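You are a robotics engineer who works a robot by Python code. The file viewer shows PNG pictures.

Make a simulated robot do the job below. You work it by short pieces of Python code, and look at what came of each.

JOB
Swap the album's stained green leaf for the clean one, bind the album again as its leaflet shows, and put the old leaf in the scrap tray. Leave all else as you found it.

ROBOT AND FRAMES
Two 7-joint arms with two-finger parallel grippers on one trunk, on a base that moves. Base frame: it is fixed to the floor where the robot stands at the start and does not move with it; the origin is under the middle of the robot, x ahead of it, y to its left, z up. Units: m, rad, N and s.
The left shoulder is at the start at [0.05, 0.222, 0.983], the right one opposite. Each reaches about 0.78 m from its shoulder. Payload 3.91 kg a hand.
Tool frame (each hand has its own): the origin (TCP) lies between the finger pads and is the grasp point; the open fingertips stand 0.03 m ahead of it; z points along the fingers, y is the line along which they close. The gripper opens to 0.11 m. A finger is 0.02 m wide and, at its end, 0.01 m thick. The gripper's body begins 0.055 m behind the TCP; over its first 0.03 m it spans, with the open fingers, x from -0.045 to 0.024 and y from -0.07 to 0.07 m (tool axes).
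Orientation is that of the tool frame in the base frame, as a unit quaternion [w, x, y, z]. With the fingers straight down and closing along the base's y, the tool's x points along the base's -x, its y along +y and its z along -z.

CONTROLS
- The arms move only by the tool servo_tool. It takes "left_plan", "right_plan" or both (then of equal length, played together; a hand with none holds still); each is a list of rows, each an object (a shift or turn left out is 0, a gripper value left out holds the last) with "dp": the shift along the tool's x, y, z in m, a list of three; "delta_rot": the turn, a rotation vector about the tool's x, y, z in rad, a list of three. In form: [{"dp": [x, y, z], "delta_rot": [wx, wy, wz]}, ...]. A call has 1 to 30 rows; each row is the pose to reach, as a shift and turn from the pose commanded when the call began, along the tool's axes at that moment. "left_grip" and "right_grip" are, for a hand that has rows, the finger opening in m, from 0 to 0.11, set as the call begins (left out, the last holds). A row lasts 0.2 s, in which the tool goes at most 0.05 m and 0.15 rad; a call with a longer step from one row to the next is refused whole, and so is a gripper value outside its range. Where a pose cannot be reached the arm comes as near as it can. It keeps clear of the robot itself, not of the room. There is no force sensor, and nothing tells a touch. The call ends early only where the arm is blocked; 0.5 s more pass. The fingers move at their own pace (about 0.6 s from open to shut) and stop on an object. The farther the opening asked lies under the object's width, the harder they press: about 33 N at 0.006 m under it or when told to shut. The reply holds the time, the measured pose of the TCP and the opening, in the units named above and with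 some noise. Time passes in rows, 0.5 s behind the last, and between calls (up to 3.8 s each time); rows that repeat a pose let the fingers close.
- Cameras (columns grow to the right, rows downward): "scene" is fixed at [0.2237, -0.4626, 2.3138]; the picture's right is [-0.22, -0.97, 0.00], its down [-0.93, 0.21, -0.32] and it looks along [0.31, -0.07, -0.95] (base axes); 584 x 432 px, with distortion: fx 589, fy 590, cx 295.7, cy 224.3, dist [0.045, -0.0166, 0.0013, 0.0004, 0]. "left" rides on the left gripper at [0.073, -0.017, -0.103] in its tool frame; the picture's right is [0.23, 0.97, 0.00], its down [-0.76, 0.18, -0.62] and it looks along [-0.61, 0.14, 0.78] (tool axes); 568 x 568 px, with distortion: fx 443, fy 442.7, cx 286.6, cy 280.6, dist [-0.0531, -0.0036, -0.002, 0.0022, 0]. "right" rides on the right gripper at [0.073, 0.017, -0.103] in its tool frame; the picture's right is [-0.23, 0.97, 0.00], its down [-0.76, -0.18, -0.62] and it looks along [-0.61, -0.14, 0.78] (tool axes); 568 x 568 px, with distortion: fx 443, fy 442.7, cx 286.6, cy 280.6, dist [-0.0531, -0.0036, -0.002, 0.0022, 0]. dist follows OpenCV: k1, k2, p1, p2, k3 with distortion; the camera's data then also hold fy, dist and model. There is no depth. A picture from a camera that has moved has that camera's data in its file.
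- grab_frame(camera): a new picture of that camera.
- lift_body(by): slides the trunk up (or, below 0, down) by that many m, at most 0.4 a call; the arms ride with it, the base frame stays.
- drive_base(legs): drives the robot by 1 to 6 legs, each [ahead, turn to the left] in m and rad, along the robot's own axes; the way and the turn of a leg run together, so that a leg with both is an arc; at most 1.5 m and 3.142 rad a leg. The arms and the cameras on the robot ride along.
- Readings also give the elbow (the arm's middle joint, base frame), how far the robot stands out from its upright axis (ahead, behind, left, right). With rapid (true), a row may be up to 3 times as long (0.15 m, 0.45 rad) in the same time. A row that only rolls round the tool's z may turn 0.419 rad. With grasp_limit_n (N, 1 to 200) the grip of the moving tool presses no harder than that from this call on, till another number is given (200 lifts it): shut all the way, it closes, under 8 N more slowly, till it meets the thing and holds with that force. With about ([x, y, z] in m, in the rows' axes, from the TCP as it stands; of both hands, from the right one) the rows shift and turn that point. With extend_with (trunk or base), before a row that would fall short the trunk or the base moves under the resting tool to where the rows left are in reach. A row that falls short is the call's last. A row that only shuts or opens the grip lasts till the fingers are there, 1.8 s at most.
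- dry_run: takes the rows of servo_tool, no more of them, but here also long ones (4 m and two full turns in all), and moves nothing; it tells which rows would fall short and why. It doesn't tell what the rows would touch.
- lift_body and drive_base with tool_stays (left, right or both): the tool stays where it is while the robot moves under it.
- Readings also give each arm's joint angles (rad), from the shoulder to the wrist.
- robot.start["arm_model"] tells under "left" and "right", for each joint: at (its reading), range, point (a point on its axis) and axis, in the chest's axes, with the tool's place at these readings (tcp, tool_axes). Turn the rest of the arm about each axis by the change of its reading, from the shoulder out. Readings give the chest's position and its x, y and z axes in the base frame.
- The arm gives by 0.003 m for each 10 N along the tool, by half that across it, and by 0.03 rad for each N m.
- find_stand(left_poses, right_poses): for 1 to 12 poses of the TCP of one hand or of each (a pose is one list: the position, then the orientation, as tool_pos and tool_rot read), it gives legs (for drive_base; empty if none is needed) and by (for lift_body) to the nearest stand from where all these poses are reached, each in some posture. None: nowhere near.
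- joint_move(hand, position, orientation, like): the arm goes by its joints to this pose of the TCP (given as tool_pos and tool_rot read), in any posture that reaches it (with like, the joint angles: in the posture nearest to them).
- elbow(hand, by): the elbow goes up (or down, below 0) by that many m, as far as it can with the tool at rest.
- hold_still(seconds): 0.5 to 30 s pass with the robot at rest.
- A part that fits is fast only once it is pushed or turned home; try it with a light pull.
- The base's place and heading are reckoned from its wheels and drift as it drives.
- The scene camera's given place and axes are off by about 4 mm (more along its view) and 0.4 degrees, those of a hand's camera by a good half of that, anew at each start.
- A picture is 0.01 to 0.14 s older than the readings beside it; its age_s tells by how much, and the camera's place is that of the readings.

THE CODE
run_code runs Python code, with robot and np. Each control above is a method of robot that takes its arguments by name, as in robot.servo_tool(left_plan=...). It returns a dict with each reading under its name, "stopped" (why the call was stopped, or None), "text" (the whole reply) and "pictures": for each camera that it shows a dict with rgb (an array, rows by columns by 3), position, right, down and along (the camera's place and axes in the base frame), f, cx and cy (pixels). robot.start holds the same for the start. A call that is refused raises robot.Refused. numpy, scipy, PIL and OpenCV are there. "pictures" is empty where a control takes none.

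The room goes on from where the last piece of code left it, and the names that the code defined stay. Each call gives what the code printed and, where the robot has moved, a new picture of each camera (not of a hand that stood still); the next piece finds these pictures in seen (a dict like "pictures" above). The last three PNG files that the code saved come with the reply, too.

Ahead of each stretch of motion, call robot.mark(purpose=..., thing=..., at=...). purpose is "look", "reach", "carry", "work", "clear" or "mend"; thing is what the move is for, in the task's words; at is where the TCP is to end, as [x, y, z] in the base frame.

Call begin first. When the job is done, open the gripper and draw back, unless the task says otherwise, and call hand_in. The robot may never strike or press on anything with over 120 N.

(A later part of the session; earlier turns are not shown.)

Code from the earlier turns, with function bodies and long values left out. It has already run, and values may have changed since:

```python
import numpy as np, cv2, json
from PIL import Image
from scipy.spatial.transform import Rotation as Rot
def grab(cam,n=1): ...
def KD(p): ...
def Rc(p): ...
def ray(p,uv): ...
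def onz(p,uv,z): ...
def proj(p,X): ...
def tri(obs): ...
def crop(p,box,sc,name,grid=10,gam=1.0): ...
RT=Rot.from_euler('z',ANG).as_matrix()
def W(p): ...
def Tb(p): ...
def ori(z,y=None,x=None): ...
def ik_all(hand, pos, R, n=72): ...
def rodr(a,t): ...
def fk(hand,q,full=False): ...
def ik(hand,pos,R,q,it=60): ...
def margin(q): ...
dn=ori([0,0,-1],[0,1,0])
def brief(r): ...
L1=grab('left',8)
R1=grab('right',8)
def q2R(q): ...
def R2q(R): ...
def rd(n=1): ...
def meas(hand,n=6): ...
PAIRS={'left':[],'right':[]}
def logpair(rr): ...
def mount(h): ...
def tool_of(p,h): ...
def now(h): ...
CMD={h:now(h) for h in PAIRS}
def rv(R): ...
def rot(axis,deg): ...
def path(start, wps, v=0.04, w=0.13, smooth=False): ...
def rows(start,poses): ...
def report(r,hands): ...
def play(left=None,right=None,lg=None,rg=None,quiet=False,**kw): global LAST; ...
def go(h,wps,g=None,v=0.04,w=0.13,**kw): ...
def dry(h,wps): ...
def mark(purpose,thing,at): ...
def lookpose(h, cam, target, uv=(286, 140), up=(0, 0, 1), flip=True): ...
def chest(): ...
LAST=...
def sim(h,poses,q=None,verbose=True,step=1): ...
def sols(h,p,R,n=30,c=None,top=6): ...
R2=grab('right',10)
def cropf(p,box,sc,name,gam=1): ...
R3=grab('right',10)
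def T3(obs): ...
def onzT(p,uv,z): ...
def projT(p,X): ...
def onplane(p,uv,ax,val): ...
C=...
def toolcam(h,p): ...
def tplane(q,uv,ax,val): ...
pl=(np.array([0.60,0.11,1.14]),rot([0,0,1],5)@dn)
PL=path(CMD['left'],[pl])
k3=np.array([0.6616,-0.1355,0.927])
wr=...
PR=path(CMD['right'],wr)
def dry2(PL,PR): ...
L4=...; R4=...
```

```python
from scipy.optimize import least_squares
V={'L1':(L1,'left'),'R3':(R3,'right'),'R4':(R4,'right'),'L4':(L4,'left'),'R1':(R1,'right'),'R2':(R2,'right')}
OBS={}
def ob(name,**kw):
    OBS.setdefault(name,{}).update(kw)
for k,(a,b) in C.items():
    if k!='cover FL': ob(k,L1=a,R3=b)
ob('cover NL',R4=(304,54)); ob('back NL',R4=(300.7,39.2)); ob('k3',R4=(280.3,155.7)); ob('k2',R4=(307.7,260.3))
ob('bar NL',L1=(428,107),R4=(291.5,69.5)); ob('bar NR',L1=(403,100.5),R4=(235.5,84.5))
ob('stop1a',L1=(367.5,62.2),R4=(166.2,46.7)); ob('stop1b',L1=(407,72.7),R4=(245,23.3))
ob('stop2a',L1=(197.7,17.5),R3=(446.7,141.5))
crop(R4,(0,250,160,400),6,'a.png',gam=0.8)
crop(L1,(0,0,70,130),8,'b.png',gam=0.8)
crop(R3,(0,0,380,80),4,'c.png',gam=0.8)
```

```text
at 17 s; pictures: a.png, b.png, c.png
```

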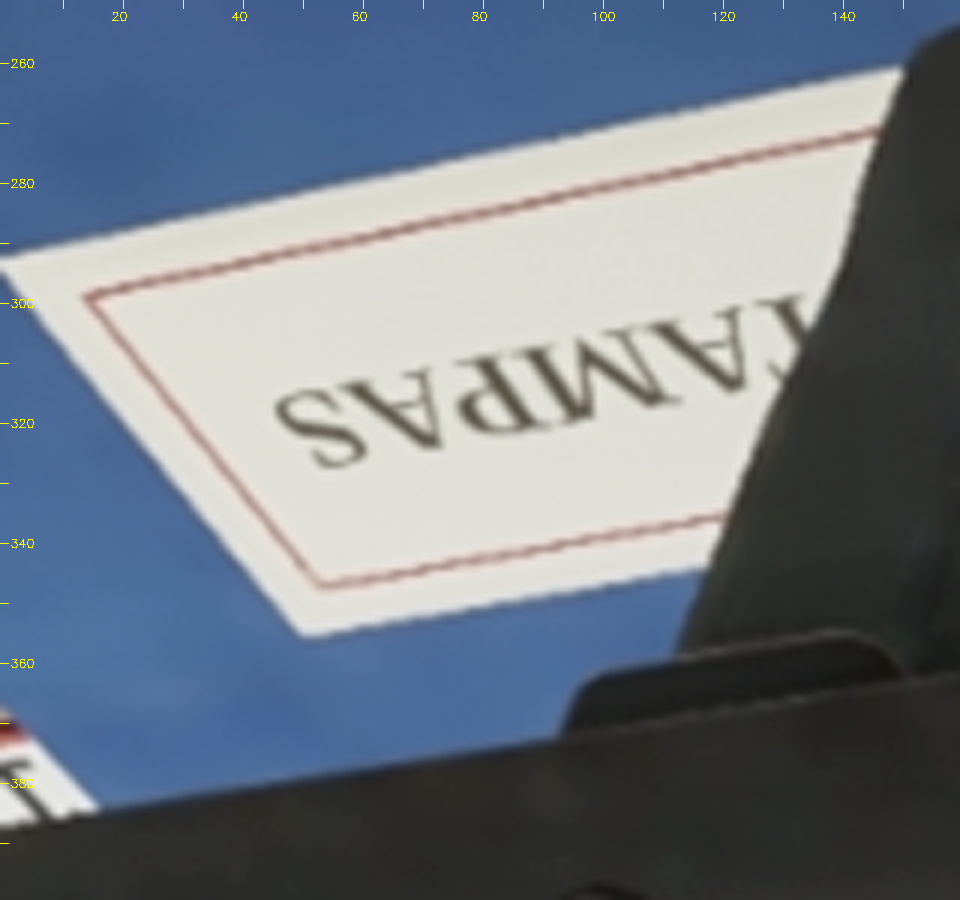

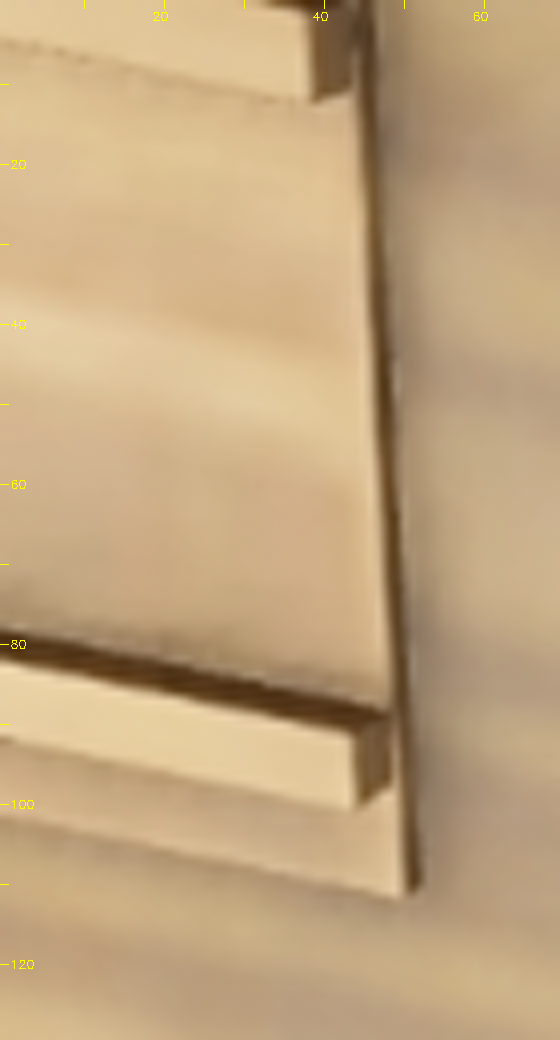

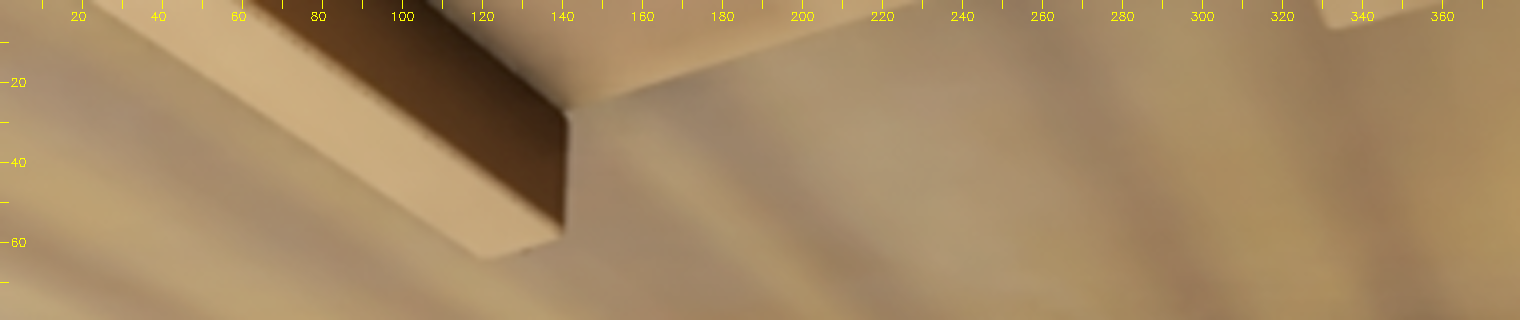

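```python
ob('label FR',R4=(49.7,355.6)); ob('label NR',R4=(-1,292.6))
ob('railF n',L1=(43.5,91),R1=(470,118.5),R3=(140.5,58)); ob('railF f',L1=(44,100.5),R1=(470.3,127.8),R3=(120,64.5)); ob('railN f',L1=(38.7,12.2),R1=(472,36.3),R3=(331.5,7.7))
FING=[('right',(1,1,0.11),(444.6,149)),('right',(-1,1,0.11),(446,203)),('right',(1,-1,0.11),(123,220)),('right',(-1,-1,0.11),(145,262.5)),
('right',(1,1,0.045),(343.5,170.3)),('right',(1,-1,0.045),(209.7,200.2)),('right',(-1,-1,0.045),(226.8,245.5)),
('left',(1,-1,0.11),(117.7,149)),('left',(-1,-1,0.11),(117.2,202.5)),('left',(1,1,0.11),(455.3,220.7)),('left',(-1,1,0.11),(432,265))]
CORR={'left':np.zeros(6),'right':np.zeros(6)}
def fix(p,h,c=None):
    c=CORR[h] if c is None else c
    R=Rc(p); q=dict(p); q['position']=np.array(p['position'])+R@c[:3]
    q['right'],q['down'],q['along']=(R@Rot.from_rotvec(c[3:]).as_matrix()).T; return q
PT={}
def BA(verbose=True):
    names=[k for k in OBS if len(OBS[k])>=2]
    X0=[tri([(V[v][0],uv) for v,uv in OBS[k].items()])[0] for k in names]
    tc={'left':toolcam('left',L1),'right':toolcam('right',R1)}
    def res(x,det=False):
        c={'left':x[:6],'right':x[6:12]}; hw,ztip,dy=x[12:15]; X=x[15:].reshape(-1,3)
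        cams={v:fix(V[v][0],V[v][1],c[V[v][1]]) for v in V}; out=[];lab=[]
        for v in V:
            idx=[i for i,k in enumerate(names) if v in OBS[k]]
            if not idx: continue
            e=proj(cams[v],X[idx])-np.array([OBS[names[i]][v] for i in idx]); out+=list(e/0.5); lab+=[(names[i],v) for i in idx]
        for h,(sx,sy,w),uv in FING:
            out.append((proj(fix(tc[h],h,c[h]),[sx*hw,sy*(w/2+dy),ztip])[0]-uv)/0.7); lab.append((h,sx,sy,w))
        if det: return lab,np.array(out)
        return np.r_[np.ravel(out),x[0:3]/.002,x[3:6]/.004,x[6:9]/.002,x[9:12]/.004,(hw-.0097)/.0005,(ztip-.030)/.0006,dy/.0005]
    s=least_squares(res,np.r_[np.zeros(12),.0097,.03,0,np.ravel(X0)],loss='soft_l1',x_scale=1e-3)
    CORR['left'],CORR['right']=s.x[:6],s.x[6:12]
    for k,X in zip(names,s.x[15:].reshape(-1,3)): PT[k]=Tb(X)
    lab,e=res(s.x,True)
    print('left',s.x[:6]*1e3,'right',s.x[6:12]*1e3,'finger',s.x[12:15]*1e3,'rms',np.sqrt((e**2).mean())*.5)
    if verbose:
        for k in names: print(k,PT[k])
        for l,a in zip(lab,e):
            if abs(a).max()>1.8: print('  big',l,a*.5)
BA()
```

```text
left [-0.0376 -1.1303  2.9746 -0.4347 -0.4415  1.2702] right [ 1.2983  1.0199 -3.9577  5.1096 -0.3772  4.5065] finger [ 9.7135 30.0463  1.0587] rms 0.28946447390078517
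cover NR [ 0.6276 -0.3667  0.9104]
cover FR [ 0.8045 -0.3658  0.9103]
cover NL [ 0.6271 -0.1186  0.9098]
label NR [ 0.7085 -0.3225  0.9105]
label FR [ 0.7642 -0.3222  0.9113]
label NL [ 0.7084 -0.2064  0.9109]
label FL [ 0.7633 -0.2063  0.9116]
tab7 N [ 0.6351 -0.3906  0.88  ]
tab7 F [ 0.6565 -0.3911  0.8803]
tab3 N [ 0.729  -0.3902  0.8978]
tab3 F [ 0.7503 -0.3908  0.8977]
tab1 N [ 0.7758 -0.3899  0.9066]
tab1 F [ 0.7973 -0.3901  0.9066]
tab2 N [ 0.7523 -0.3902  0.9024]
back NR [ 0.6277 -0.3664  0.875 ]
back NL [ 0.6275 -0.1192  0.8735]
k3 [ 0.6605 -0.1365  0.9268]
k2 [ 0.717  -0.1365  0.9267]
k1 [ 0.7729 -0.136   0.9267]
bar NL [ 0.631  -0.1247  0.9131]
bar NR [ 0.6313 -0.1489  0.9125]
stop1a [ 0.6149 -0.1828  0.8737]
stop1b [ 0.6145 -0.143   0.8734]
stop2a [ 0.6152 -0.3424  0.8744]
railF n [ 0.7118 -0.4826  0.8776]
railF f [ 0.7212 -0.4826  0.8778]
railN f [ 0.6414 -0.4825  0.8778]
  big ('right', -1, 1, 0.11) [-0.1818 -0.9287]
  big ('right', -1, -1, 0.11) [0.9344 0.1088]
  big ('left', -1, -1, 0.11) [0.2052 1.0269]
at 17 s; pictures: none, as the robot has not moved
```

```python
MOUNT={h:mount(h) for h in PAIRS}
def mount(h): return MOUNT[h]
def G(h,n=6):
    p=grab(h,n); q=fix(p,h); q['raw']=p; q['tool']=tool_of(p,h); return q
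K3=np.array([0.6605,-0.1365]);K2=np.array([0.7167,-0.1364]);K1=np.array([0.7729,-0.1362])
ZK=0.9465
mark('reach','knob',[*K3,ZK])
go('right',[(np.r_[K3-[0.0008,0],ZK+0.001],dn,0.02)])
R5=G('right')
def draw(p,pts,box,sc,name,gam=0.8,lines=()):
    crop(p,box,sc,name,gam=gam); a=np.array(Image.open(name)); o=np.array([max(box[0],0),max(box[1],0)])
    f=lambda X:((projT(p,X)-o+.5)*sc)
    if len(pts):
        for u in f(np.array(pts)): cv2.circle(a,(int(u[0]),int(u[1])),2,(255,0,255),-1)
    for l in lines:
        l=np.array(l,float); s=np.concatenate([np.linspace(l[i],l[i+1],12) for i in range(len(l)-1)])
        cv2.polylines(a,[(f(s)*16).astype(np.int32)],False,(255,0,255),1,cv2.LINE_AA,4)
    Image.fromarray(a).save(name)
def circ(c,r,n=32): return [np.array(c)+r*np.array([np.cos(t),np.sin(t),0]) for t in np.linspace(0,2*np.pi,n+1)]
draw(R5,circ([*K3,0.9267],0.012),(160,110,420,360),4,'a.png')
```

```text
t=18.3
 right at [ 0.6603 -0.1376  0.9458] err(mm) [ 0.6 -1.1 -1.7] rot(deg) [-0.1 -0.   0. ] open 0.0447 q [ 1.48 -0.1  -1.46  1.39  1.45 -1.68  1.48] chest [ 0.271 -0.25   1.135]
at 18 s; pictures: scene, right, a.png
```

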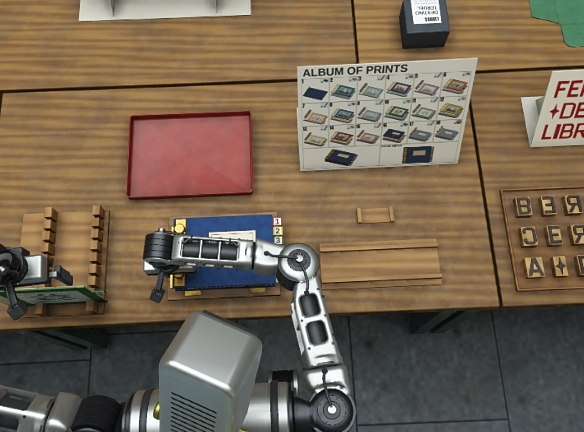

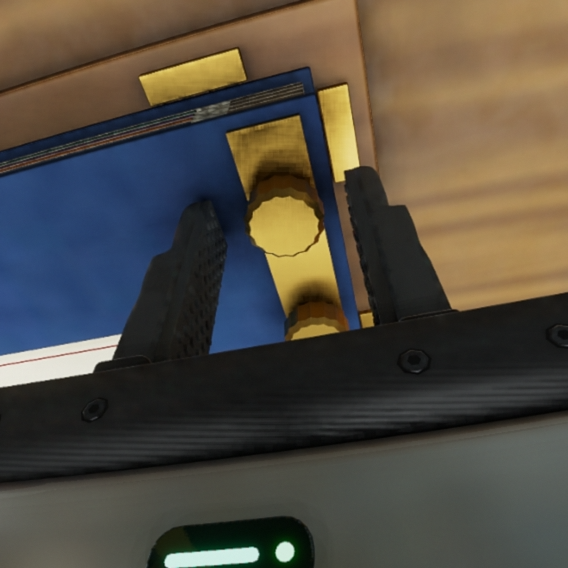

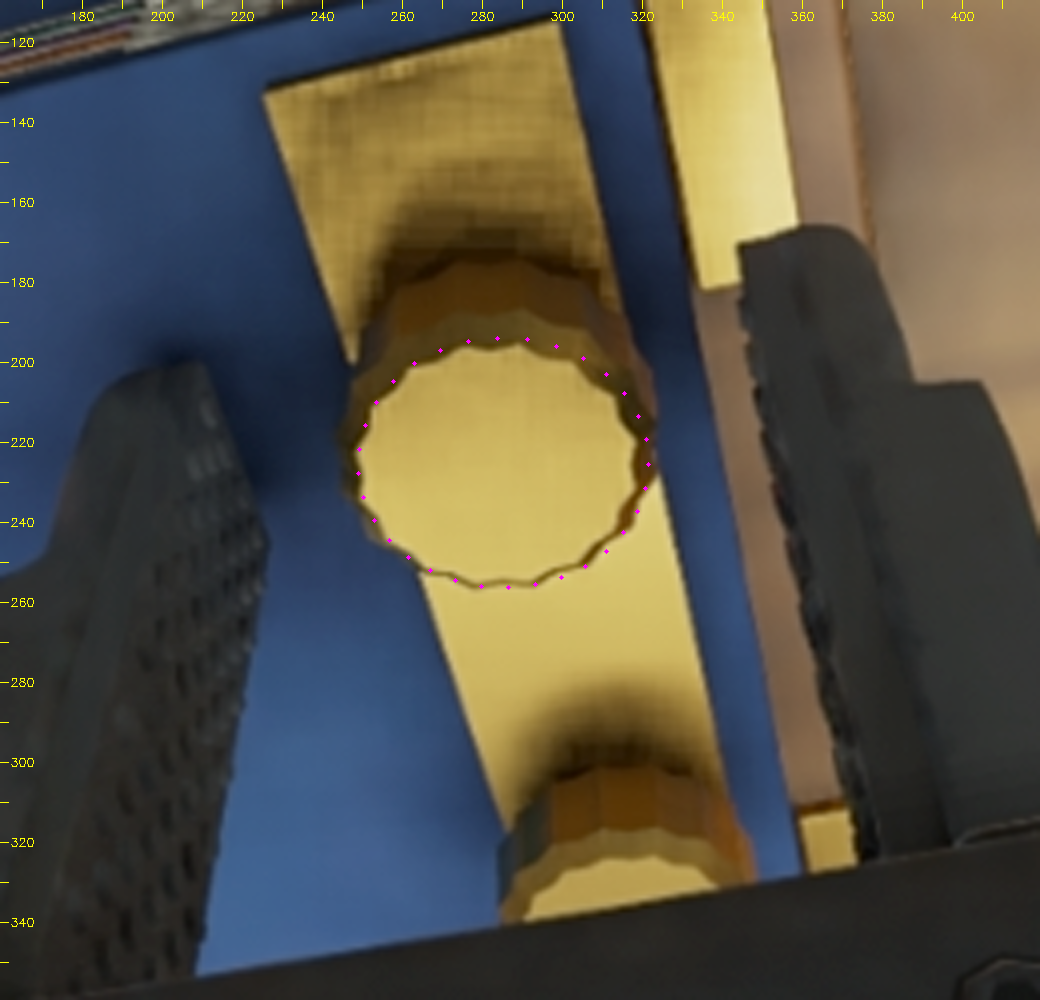

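```python
mark('work','knob',[*K3,ZK])
go('right',[(None,None)]*2,g=0.012)
R6=G('right')
p0=CMD['right'][0].copy()
go('right',[(p0+[0,0,0.0005],rot([0,0,1],90)@dn)],w=0.3)
R7=G('right')
crop(R6,(190,130,390,300),4,'a.png');crop(R7,(190,130,390,300),4,'b.png')
```

```text
t=19.0
 right at [ 0.6602 -0.137   0.9459] err(mm) [ 0.5 -0.5 -1.6] rot(deg) [-0.  -0.   0.1] open 0.0261 q [ 1.47 -0.1  -1.45  1.39  1.45 -1.68  1.48] chest [ 0.271 -0.25   1.135]
t=20.6
 right at [ 0.6595 -0.1349  0.946 ] err(mm) [-0.2  1.6 -2. ] rot(deg) [0.1 0.1 0.2] open 0.0261 q [ 1.48 -0.1  -1.46  1.39  1.47 -1.66 -0.08] chest [ 0.271 -0.25   1.135]
at 21 s; pictures: scene, right, a.png, b.png
```

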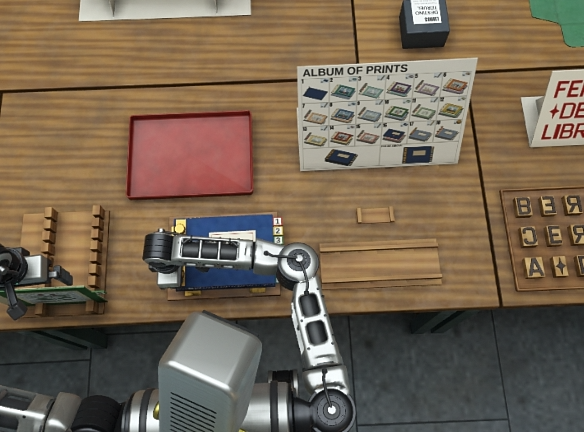

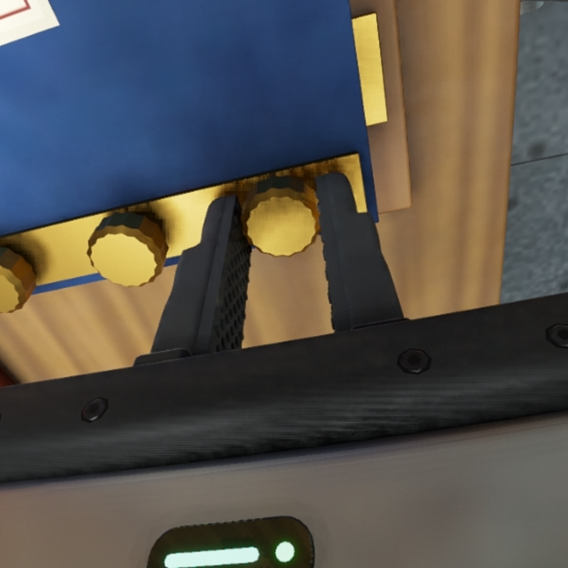

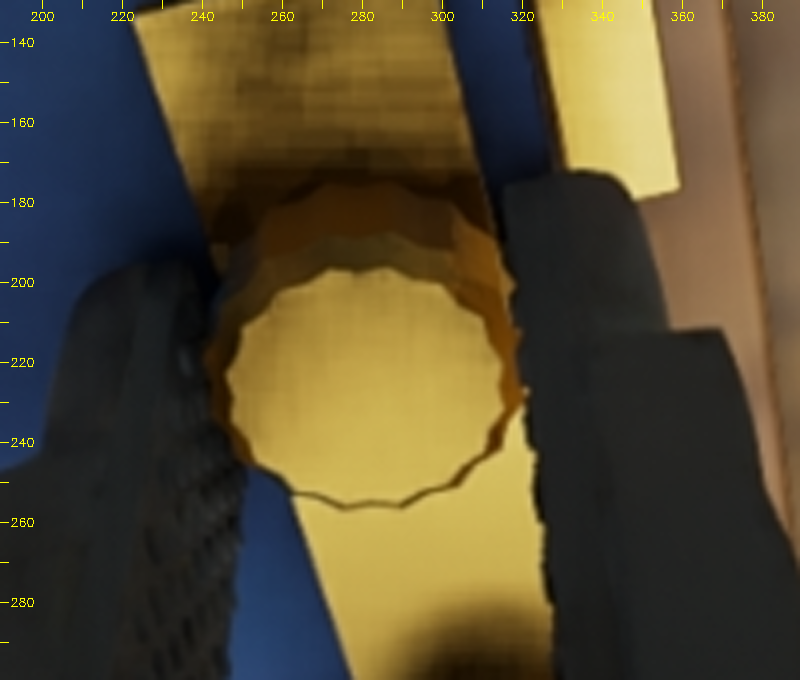

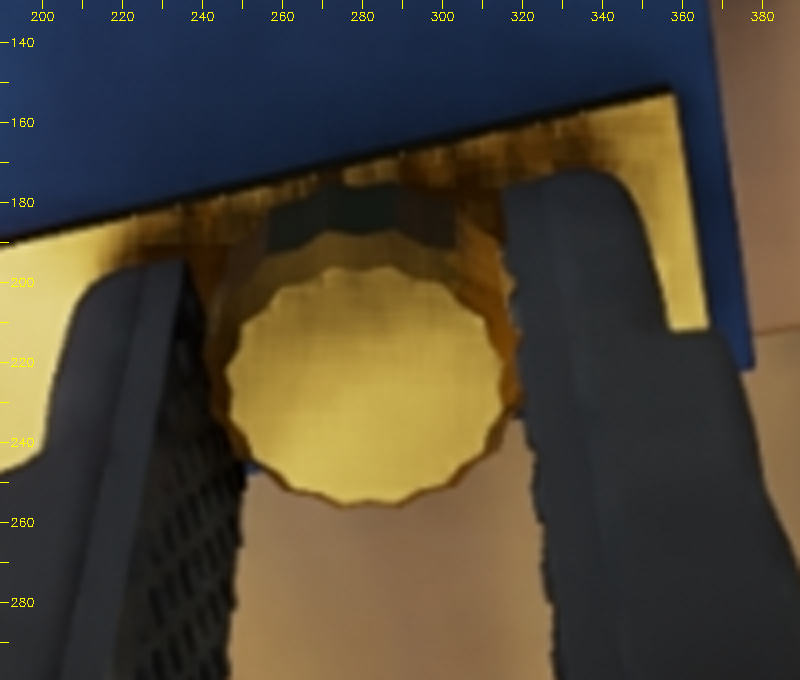

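```python
draw(R7,[PT[k] for k in PT]+circ([*K3,0.9267],0.012)+circ([*K2,0.9267],0.012)+circ([*K1,0.9267],0.012),(0,0,430,330),3,'a.png')
draw(R6,[PT[k] for k in PT],(120,30,380,200),5,'b.png')
```

```text
at 21 s; pictures: a.png, b.png
```

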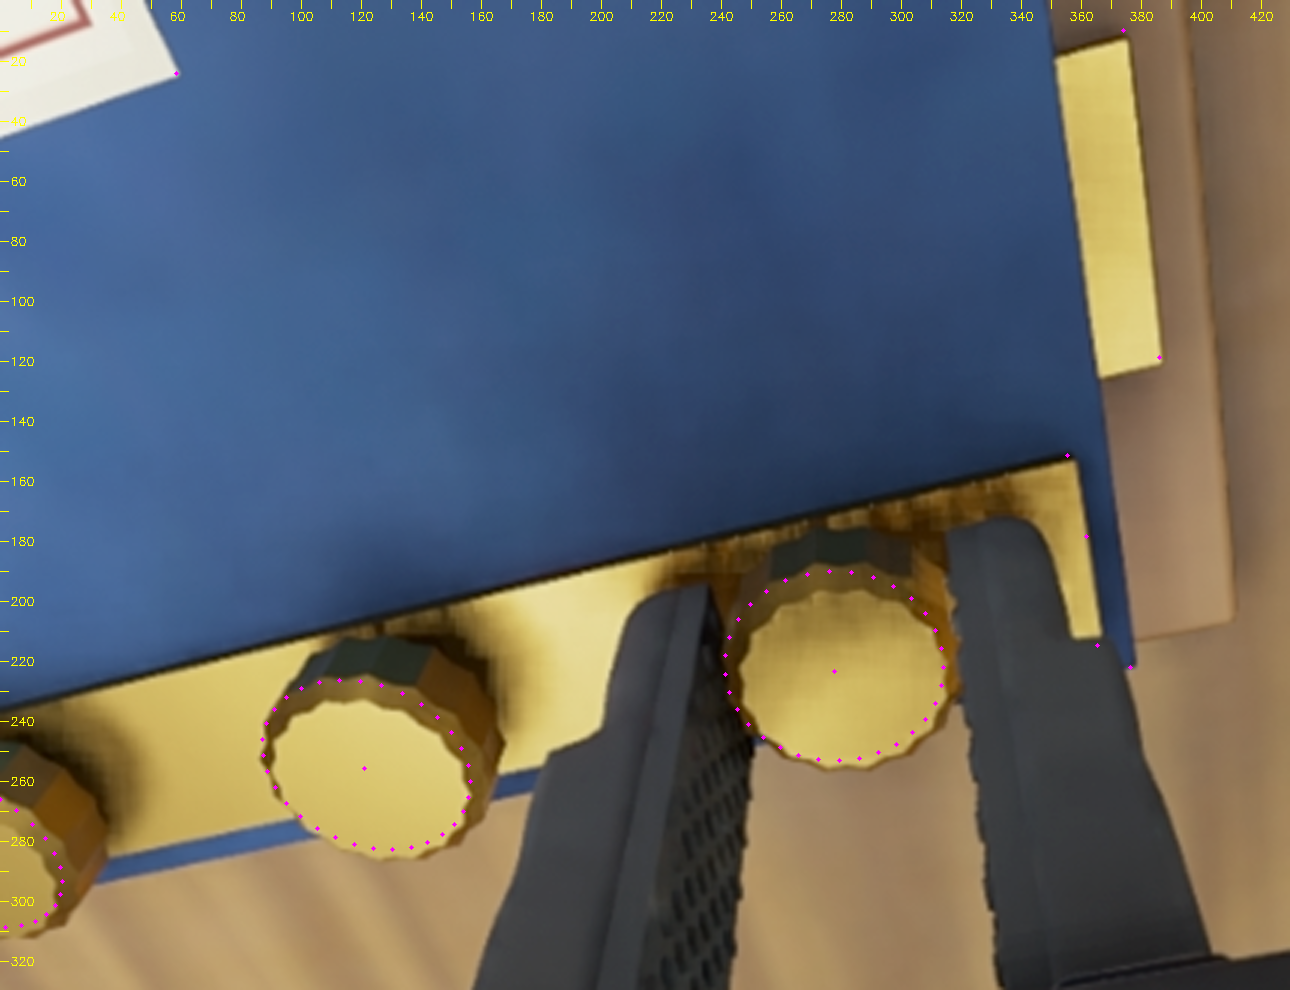

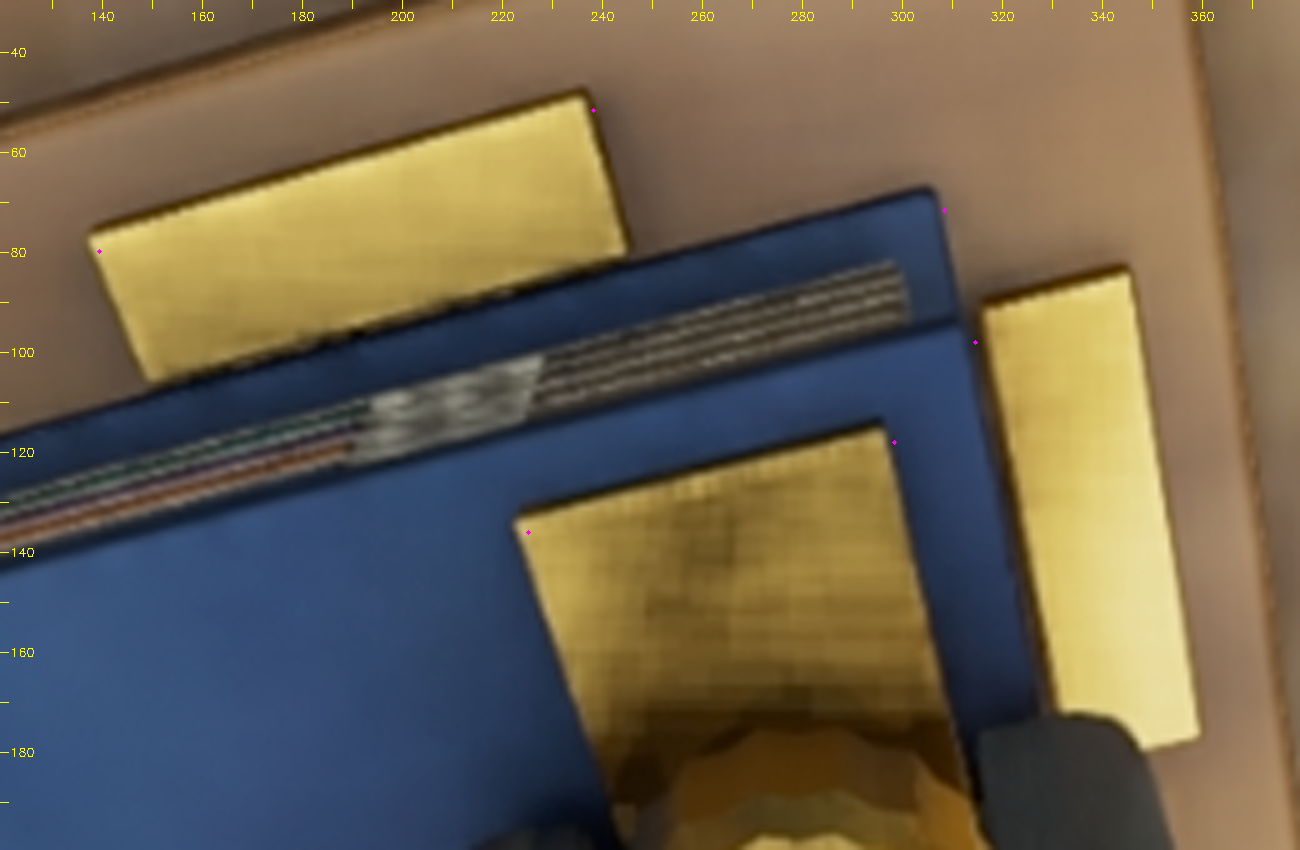

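```python
V['R6']=(R6['raw'],'right');V['R7']=(R7['raw'],'right')
for k,uv in {'stop1a':(137.5,76.7),'stop1b':(237,48.7),'back NL':(306.7,68),'cover NL':(311.7,94.5),'bar NL':(296.5,115),'bar NR':(222.5,133.5),'k3':(280.5,225.7)}.items(): ob(k,R6=uv)
for k,uv in {'label NL':(59.5,25),'stop1a':(375.3,12.5),'stop1b':(386.3,120.5),'bar NR':(358,153),'cover NL':(377.5,221.5),'k2':(124,258.5)}.items(): ob(k,R7=uv)
BA()
R7=dict(fix(R7['raw'],'right'),raw=R7['raw'],tool=R7['tool'])
print(onzT(R7,(280.5,225.7),PT['k3'][2]))
```

```text
left [-0.3058 -1.2716  2.9186  0.5026  1.2898  0.8304] right [ 1.8336  1.1936 -3.965   7.9307 -1.33    5.2409] finger [ 9.7073 30.5915  1.2298] rms 0.5798508796855582
cover NR [ 0.6272 -0.3666  0.91  ]
cover FR [ 0.8044 -0.3656  0.9094]
cover NL [ 0.6262 -0.1187  0.9091]
label NR [ 0.7082 -0.3224  0.9098]
label FR [ 0.7639 -0.322   0.9105]
label NL [ 0.7081 -0.2063  0.91  ]
label FL [ 0.7633 -0.2058  0.9104]
tab7 N [ 0.6347 -0.3904  0.8795]
tab7 F [ 0.6561 -0.3909  0.8798]
tab3 N [ 0.7287 -0.39    0.8971]
tab3 F [ 0.7501 -0.3905  0.897 ]
tab1 N [ 0.7757 -0.3897  0.9059]
tab1 F [ 0.7972 -0.3898  0.9058]
tab2 N [ 0.7521 -0.39    0.9017]
back NR [ 0.6273 -0.3663  0.8745]
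back NL [ 0.6269 -0.1189  0.8723]
k3 [ 0.6603 -0.1367  0.9257]
k2 [ 0.7158 -0.1358  0.9271]
k1 [ 0.7729 -0.1353  0.9254]
bar NL [ 0.6303 -0.1245  0.9118]
bar NR [ 0.6301 -0.1487  0.9132]
stop1a [ 0.614  -0.1822  0.874 ]
stop1b [ 0.6139 -0.1425  0.8731]
stop2a [ 0.6148 -0.3423  0.8739]
railF n [ 0.7116 -0.4824  0.877 ]
railF f [ 0.7209 -0.4823  0.8773]
railN f [ 0.6409 -0.4821  0.8774]
  big ('k3', 'L1') [-1.538   0.2784]
  big ('cover NL', 'R3') [ 0.9061 -0.0233]
  big ('k2', 'R3') [1.4221 1.5234]
  big ('cover NL', 'R4') [-1.8707 -1.3592]
  big ('k3', 'R4') [-1.1616 -0.5122]
  big ('bar NL', 'R4') [-0.9414 -1.6474]
  big ('bar NR', 'R4') [-1.5385 -1.5865]
  big ('cover NL', 'R6') [0.7036 1.1206]
  big ('back NL', 'R6') [0.8463 2.0398]
  big ('k3', 'R6') [1.3819 0.2719]
  big ('stop1a', 'R6') [1.2283 1.9509]
  big ('stop1b', 'R6') [0.821  1.6592]
  big ('right', 1, 1, 0.11) [-0.9682  0.1249]
  big ('right', -1, 1, 0.11) [-0.9998 -1.0873]
  big ('right', 1, -1, 0.045) [-1.2641  0.4428]
  big ('right', -1, -1, 0.045) [-0.9677  0.5068]
  big ('left', -1, -1, 0.11) [0.2242 0.9105]
[ 0.6595 -0.1349  0.9257]
at 21 s; pictures: none, as the robot has not moved
```

```python
for h in PAIRS:
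    for a,b in PAIRS[h]: print(h,(a*1e3).round(2),(rv(MOUNT[h][1].T@b)*1e3).round(1))
print(MOUNT)
print(LAST['text'])
for i in range(3):
    p=robot.grab_frame(camera='right')['pictures']['right']; print(p['position'],p['age_s'])
print(LAST['pictures']['right']['position'],seen['right']['position'] if 'right' in seen else None)
```

```text
left [  72.64  -17.65 -102.2 ] [-0. -0.  0.]
right [  73.5   17.9 -103.2] [-0. -0. -0.]
{'left': (array([ 0.0729, -0.0172, -0.1028]), array([[ 0.2243, -0.7624, -0.607 ],
       [ 0.9745,  0.1759,  0.1392],
       [ 0.0006, -0.6228,  0.7824]])), 'right': (array([ 0.0731,  0.0172, -0.103 ]), array([[-0.2274, -0.761 , -0.6075],
       [ 0.9738, -0.178 , -0.1416],
       [-0.0004, -0.6238,  0.7816]]))}
time: 20.6
left_tool_pos: [0.6115, 0.0029, 1.1402]
left_tool_rot: [0.002, 0.049, 0.999, -0.001]
left_opening: 0.11
left_joint angles: [2.36, 1.299, -1.785, 1.906, -1.175, 2.007, -2.403]
left_elbow: [0.4257, 0.1822, 1.1983]
right_tool_pos: [0.6243, -0.2505, 0.9468]
right_tool_rot: [0.0, -0.643, 0.766, 0.001]
right_opening: 0.0261
right_joint angles: [1.484, -0.096, -1.464, 1.389, 1.466, -1.665, -0.084]
right_elbow: [0.5342, -0.5206, 1.1096]
right joints allow a turn about the tool's z of: [3.142, -2.793]
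trunk travel left (down, up): [-0.375, 0.108]
robot x, y, heading: [0.2211, -0.2936, -0.164]
stands out: [0.447, 0.293, 0.568, 0.293]
chest position: [0.2226, -0.2939, 1.1348]
chest axes: [[0.9866, -0.1629, 0.0002], [0.1629, 0.9866, -0.0004], [-0.0001, 0.0004, 1.0]]
[ 0.5957 -0.3188  1.049 ] 0.034
[ 0.5957 -0.3188  1.049 ] 0.034
[ 0.5957 -0.3188  1.049 ] 0.034
Traceback (most recent call last):
  File "code33", line 8, in <module>
    print(LAST['pictures']['right']['position'],seen['right']['position'] if 'right' in seen else None)
          ~~~~~~~~~~~~~~~~^^^^^^^^^
KeyError: 'right'
at 21 s; pictures: none, as the robot has not moved
```

```python
def chk(h,pos,q,p):
    R=q2R(q); print(h,(R.T@(np.array(p['position'])-pos)*1e3).round(2),(rv(MOUNT[h][1].T@R.T@Rc(p))*1e3).round(1))
chk('right',[0.4964,-0.74,1.1828],[0.0,0.082,0.997,0.001],R1)
chk('left',[0.5566,-0.3643,1.2229],[-0.001,0.082,0.997,0.0],L1)
chk('right',LAST['right_tool_pos'],LAST['right_tool_rot'],R7['raw'])
p=grab('left'); chk('left',LAST['left_tool_pos'],LAST['left_tool_rot'],p); print(p['position'],L4['position'],p['along'],L4['along'])
print(np.abs(p['rgb'].astype(float)-L4['rgb']).mean())
g1=cv2.cvtColor(grab('left',6)['rgb'],cv2.COLOR_RGB2GRAY); g0=cv2.cvtColor(L4['rgb'],cv2.COLOR_RGB2GRAY)
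pts=np.array([[[133,52]],[[206,36]],[[150,106]],[[488,94]],[[527,220]],[[211,103]],[[298,333]]],np.float32)
print((cv2.calcOpticalFlowPyrLK(g0,g1,pts,None)[0]-pts)[:,0])
X=[onz(L4,uv[0],z) for uv,z in zip(pts,[.97,.87,1.04,.87,1.04,1.02,.91])]
print(proj(p,X)-proj(L4,X))
```

```text
right [  73.39   18.46 -102.85] [-0.5 -0.5 -2.6]
left [  73.45  -18.03 -102.15] [-1.9  1.5 -3.1]
right [  72.09   16.49 -102.27] [-0.3  0.6  0.5]
left [  72.72  -18.63 -103.17] [ 0.5  2.9 -2.8]
[ 0.5369 -0.0083  1.2431] [ 0.5369 -0.0087  1.2431] [ 0.6201  0.0803 -0.7804] [ 0.62    0.0809 -0.7804]
7.697889803610395
[[ 0.1795 -0.182 ]
 [ 0.1621 -0.0579]
 [ 0.0755 -0.1433]
 [ 0.2436  0.0282]
 [ 0.097   0.0114]
 [ 0.0941 -0.0838]
 [ 0.1939 -0.238 ]]
[[-0.2835 -0.1359]
 [-0.1168 -0.099 ]
 [-0.4994 -0.1604]
 [-0.0368 -0.0173]
 [-0.3132  0.0181]
 [-0.4372 -0.1356]
 [-0.1276 -0.0347]]
at 21 s; pictures: none, as the robot has not moved
```

```python
LOG={'left':[],'right':[]}
def report(r,hands):
    s='t=%.1f'%r['time']
    if r['stopped']: s+=' STOPPED: '+str(r['stopped'])
    for h in hands:
        pic=robot.grab_frame(camera=h)['pictures'][h]
        p1,R1_=tool_of(pic,h); p2=Tb(r[h+'_tool_pos']); R2_=RT.T@q2R(r[h+'_tool_rot'])
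        LOG[h].append((CMD[h],(p1,R1_),(p2,R2_)))
        s+='\n %s cmd %s err pic %s rd %s rot %s open %.4f q %s'%(h,CMD[h][0].round(4),((p1-CMD[h][0])*1e3).round(1),((p2-CMD[h][0])*1e3).round(1),np.degrees(rv(R1_@CMD[h][1].T)).round(1),r[h+'_opening'],np.round(r[h+'_joint angles'],2))
    print(s)
go('right',[(p0+[0,0,0.003],rot([0,0,1],240)@dn)],w=0.35) if False else None
ps=[(p0+[0,0,0.0005+0.0025*i/7],rot([0,0,1],90+150*i/7)@dn) for i in range(1,8)]
play(right=ps)
R8=G('right')
draw(R8,[PT[k] for k in PT]+circ([*K2,0.9262],0.012),(100,0,560,330),3,'a.png')
```

```text
t=22.6
 right cmd [ 0.6597 -0.1365  0.9505] err pic [-0.2 -0.6 -3.8] rd [-0.7 -1.2 -2.9] rot [-0.1  0.3  0.1] open 0.0261 q [ 1.55 -0.09 -1.51  1.39  1.54 -1.63 -2.7 ]
at 23 s; pictures: scene, right, a.png
```

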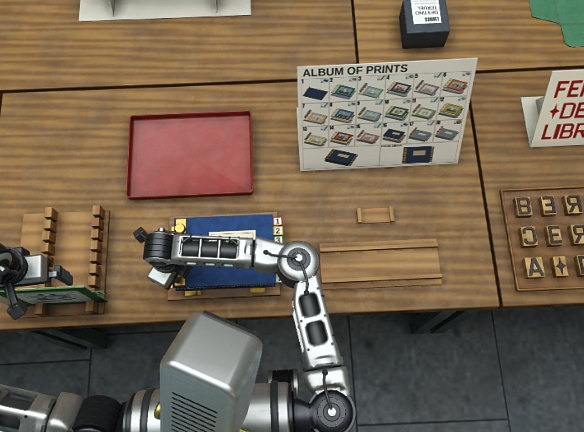

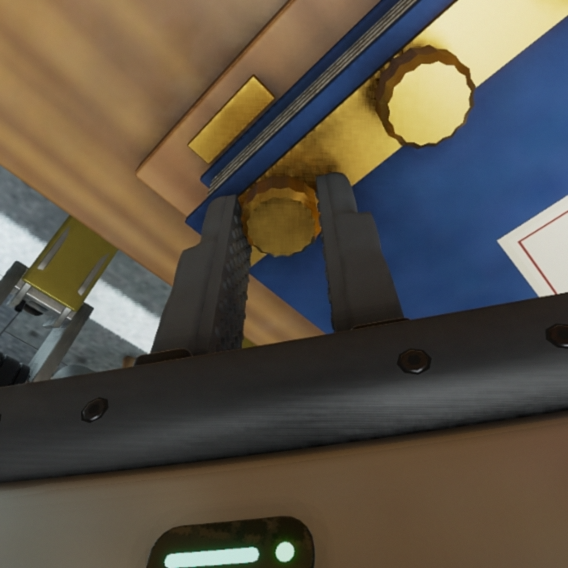

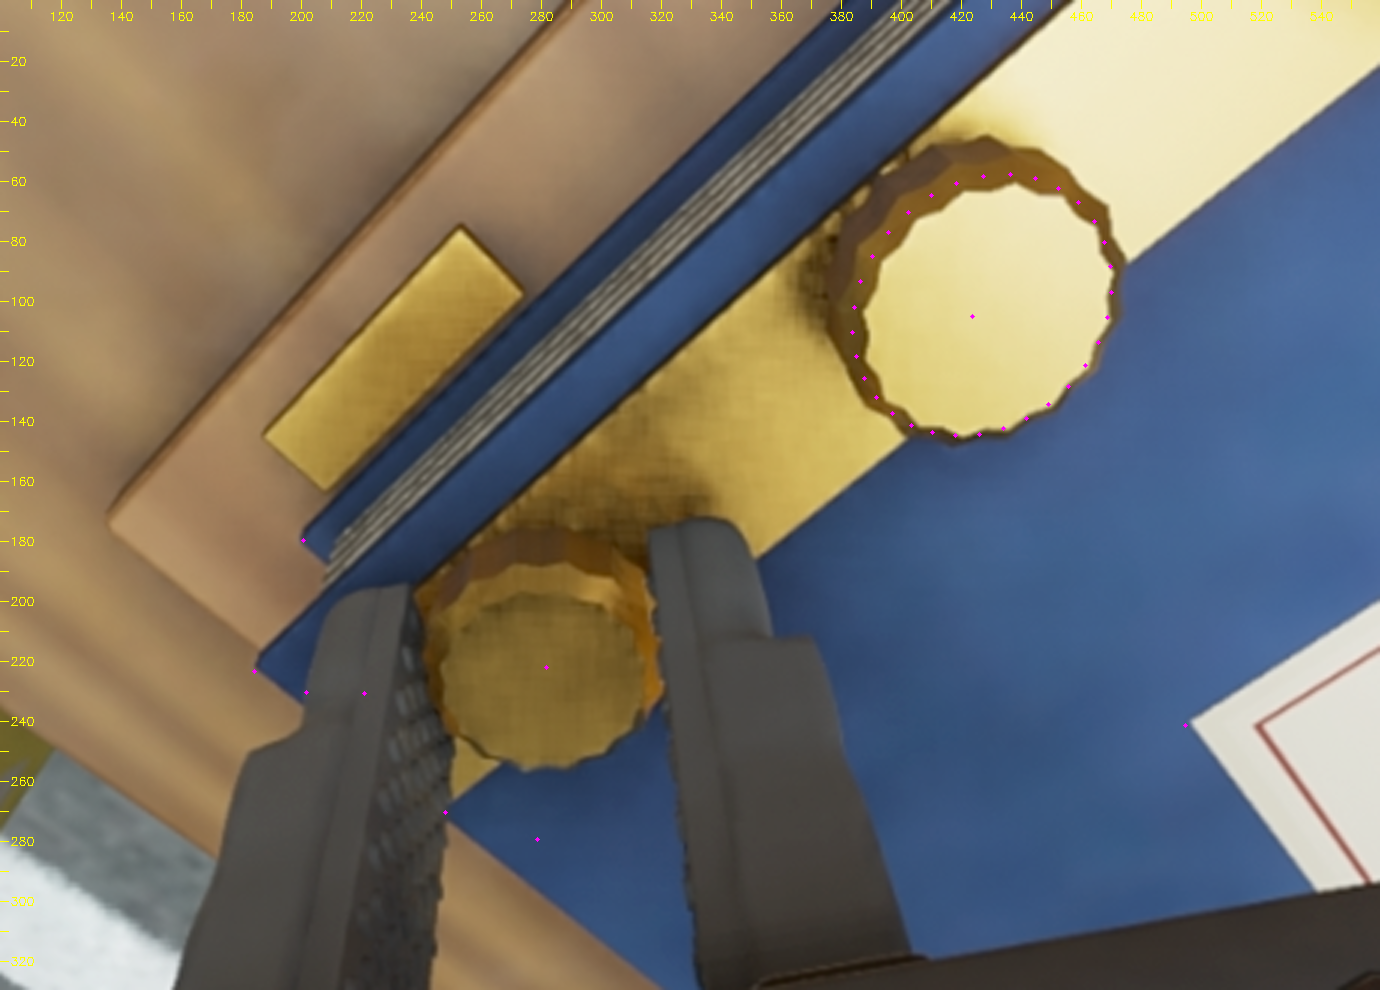

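```python
V['R8']=(R8['raw'],'right')
for k,uv in {'label NL':(496.3,239.7),'cover NL':(185.3,221.7),'back NL':(200.3,178.3),'k2':(426.7,103)}.items(): ob(k,R8=uv)
ob('stop3a',R6=(345.3,84),R8=(187.7,145),R4=(330.5,52)); ob('stop3b',R6=(359.5,176.5),R8=(253,75.7),R4=(344.3,130))
ob('stop3c',R6=(316,91.7),R8=(208,163.3),R4=(308,58)); ob('stop3d',R8=(274,97.3),R4=(323.3,135))
ob('stop1c',R6=(149.3,106),R7=(351.3,19.3),R4=(175.3,70.3)); ob('stop1d',R6=(245,79.5),R7=(365.5,125.7),R4=(251.3,48.7))
ob('base NL',R7=(410.5,206),R8=(135.5,173),L1=(451,75))
DV={}
def BA(verbose=True):
    names=[k for k in OBS if len(OBS[k])>=2]
    vs=[v for v in V if any(v in OBS[k] for k in names)]
    X0=[W(PT[k]) if k in PT else tri([(V[v][0],uv) for v,uv in OBS[k].items()])[0] for k in names]
    tc={'left':toolcam('left',L1),'right':toolcam('right',R1)}
    nv=len(vs); idxs={v:[i for i,k in enumerate(names) if v in OBS[k]] for v in vs}
    uvs={v:np.array([OBS[names[i]][v] for i in idxs[v]]) for v in vs}
    flat=[[names.index(k) for k in g if k in names] for g in FLAT]
    def res(x,det=False):
        c={'left':x[:6],'right':x[6:12]}; hw,ztip,dy=x[12:15]; D=x[15:15+6*nv].reshape(-1,6); X=x[15+6*nv:].reshape(-1,3)
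        out=[];lab=[]
        for j,v in enumerate(vs):
            e=proj(fix(V[v][0],V[v][1],c[V[v][1]]+D[j]),X[idxs[v]])-uvs[v]; out+=list(e/0.4); lab+=[(names[i],v) for i in idxs[v]]
        for h,(sx,sy,w),uv in FING:
            out.append((proj(fix(tc[h],h,c[h]),[sx*hw,sy*(w/2+dy),ztip])[0]-uv)/0.6); lab.append((h,sx,sy,w))
        if det: return lab,np.array(out)
        fl=np.concatenate([(X[g,2]-X[g,2].mean())/.0001 for g in flat])
        return np.r_[np.ravel(out),fl,x[0:3]/.0025,x[3:6]/.005,x[6:9]/.0025,x[9:12]/.005,(hw-.0097)/.0005,(ztip-.030)/.0006,(dy-.0005)/.0005,(D[:,:3]/.0006).ravel(),(D[:,3:]/.0015).ravel()]
    s=least_squares(res,np.r_[CORR['left'],CORR['right'],.0097,.03,0,np.zeros(6*nv),np.ravel(X0)],loss='soft_l1',f_scale=2,x_scale=1e-3)
    CORR['left'],CORR['right']=s.x[:6],s.x[6:12]
    for j,v in enumerate(vs): DV[v]=s.x[15+6*j:21+6*j]
    for k,X in zip(names,s.x[15+6*nv:].reshape(-1,3)): PT[k]=Tb(X)
    lab,e=res(s.x,True)
    print('left',s.x[:6]*1e3,'right',s.x[6:12]*1e3,'finger',s.x[12:15]*1e3,'rms',np.sqrt((e**2).mean())*.4)
    for v in vs: print(v,(DV[v]*1e3).round(1),'tool',tool_of(fix(V[v][0],V[v][1],DV[v]),V[v][1])[0])
    if verbose:
        for k in names: print(k,PT[k])
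    for l,a in zip(lab,e):
        if abs(a).max()>2.2: print('  big',l,a*.4)
FLAT=[['cover NR','cover FR','cover NL'],['label NR','label FR','label NL','label FL'],['k1','k2','k3'],['bar NL','bar NR'],['back NR','back NL'],['stop1a','stop1b','stop1c','stop1d','stop2a','stop3a','stop3b','stop3c','stop3d'],['railF n','railF f','railN f']]
BA()
```

```text
left [-0.2785 -0.9879  3.6888  0.6414  1.3897 -1.3267] right [ 0.7032  0.6342 -3.0929  2.5516  4.1249  4.1867] finger [ 9.6194 29.7976  0.749 ] rms 0.6158048951475201
L1 [ 0.4  0.1  0.2 -0.2  0.4  1. ] tool [ 0.6121 -0.2602  1.2223]
R3 [-0.4 -0.7  0.1 -0.5 -0.6  0.6] tool [ 0.6582 -0.4819  0.9514]
R4 [-0.3 -0.3 -1.   1.6  0.5 -0.2] tool [ 0.6617 -0.1356  1.0013]
R1 [ 0.1 -0.2  0.   0.5  0.1 -0.1] tool [ 0.6192 -0.6391  1.1825]
R6 [ 0.7  0.3 -0.   0.6 -0.5 -1.1] tool [ 0.6605 -0.1364  0.946 ]
R7 [-0.2 -0.1 -0.6  0.2  0.3 -0.2] tool [ 0.6595 -0.1355  0.9464]
R8 [ 0.2  0.2  0.3 -1.2  0.5  1.6] tool [ 0.6594 -0.1376  0.9467]
cover NR [ 0.628  -0.3658  0.9099]
cover FR [ 0.8048 -0.3645  0.9099]
cover NL [ 0.6266 -0.1189  0.9098]
label NR [ 0.7084 -0.3214  0.9108]
label FR [ 0.7642 -0.3211  0.9109]
label NL [ 0.7082 -0.2059  0.9109]
label FL [ 0.7632 -0.205   0.911 ]
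tab7 N [ 0.6356 -0.3897  0.8795]
tab7 F [ 0.6571 -0.3902  0.8799]
tab3 N [ 0.7294 -0.3891  0.8974]
tab3 F [ 0.7507 -0.3896  0.8974]
tab1 N [ 0.7762 -0.3887  0.9063]
tab1 F [ 0.7976 -0.3888  0.9063]
tab2 N [ 0.7527 -0.3891  0.902 ]
back NR [ 0.6281 -0.3653  0.8742]
back NL [ 0.6269 -0.119   0.8741]
k3 [ 0.6597 -0.1365  0.9276]
k2 [ 0.7158 -0.1359  0.9276]
k1 [ 0.772  -0.1355  0.9276]
bar NL [ 0.6304 -0.1246  0.9133]
bar NR [ 0.6307 -0.1487  0.9133]
stop1a [ 0.6146 -0.182   0.8745]
stop1b [ 0.6143 -0.1426  0.8745]
stop2a [ 0.6155 -0.3418  0.8745]
railF n [ 0.7126 -0.4816  0.8771]
railF f [ 0.7221 -0.4814  0.8771]
railN f [ 0.6422 -0.4816  0.8771]
stop3a [ 0.6355 -0.1059  0.8746]
stop3b [ 0.6747 -0.1055  0.8746]
stop3c [ 0.6357 -0.1172  0.8746]
stop3d [ 0.6748 -0.1168  0.8745]
stop1c [ 0.6255 -0.182   0.8746]
stop1d [ 0.6251 -0.1427  0.8746]
base NL [ 0.6065 -0.0985  0.8699]
  big ('base NL', 'L1') [0.5368 0.8939]
  big ('cover NL', 'R4') [-1.0932  0.4207]
  big ('stop1b', 'R7') [ 1.2683 -0.0141]
  big ('stop1c', 'R7') [-5.8505  0.4812]
  big ('stop1d', 'R7') [-4.6982  0.362 ]
  big ('cover NL', 'R8') [-1.4045 -0.0625]
  big ('back NL', 'R8') [-1.1669  0.4068]
  big ('stop3c', 'R8') [ 0.8808 -0.0358]
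  big ('right', -1, 1, 0.11) [-0.3192 -0.89  ]
at 23 s; pictures: none, as the robot has not moved
```

```python
for k in('stop1c','stop1d'): OBS[k].pop('R7')
def yawR(a): return rot([0,0,1],a)@dn
def turn(h,p_from,p_to,a0,a1,step=23.5):
    n=int(np.ceil(abs(a1-a0)/step)); return [(np.array(p_from)+(np.array(p_to)-p_from)*i/n,yawR(a0+(a1-a0)*i/n)) for i in range(1,n+1)]
K3=np.array([0.6597,-0.1365])
pk=np.r_[K3,0.948]
go('right',[(pk,None)],g=0.035,quiet=True)
play(right=turn('right',pk,pk,240,-76))
R9=G('right')
go('right',[(None,None)],g=0.012,quiet=True)
try:
    play(right=turn('right',pk,pk,-76,246))
except robot.Refused as e: print(e)
R10=G('right')
crop(R9,(120,20,520,330),3,'a.png');crop(R10,(120,20,520,330),3,'b.png')
```

```text
t=26.6
 right cmd [ 0.6597 -0.1365  0.948 ] err pic [-0.7 -0.5 -0.1] rd [ 0.7  0.3 -0. ] rot [-0.1  0.2 -0.4] open 0.0347 q [ 1.46 -0.1  -1.42  1.38  1.44 -1.71  2.82]
t=30.3
 right cmd [ 0.6597 -0.1365  0.948 ] err pic [0.8 0.5 0. ] rd [ 0.6  0.9 -1.5] rot [-0.1  0.1 -0.1] open 0.0258 q [ 1.55 -0.09 -1.51  1.38  1.54 -1.63 -2.8 ]
at 30 s; pictures: scene, right, a.png, b.png
```

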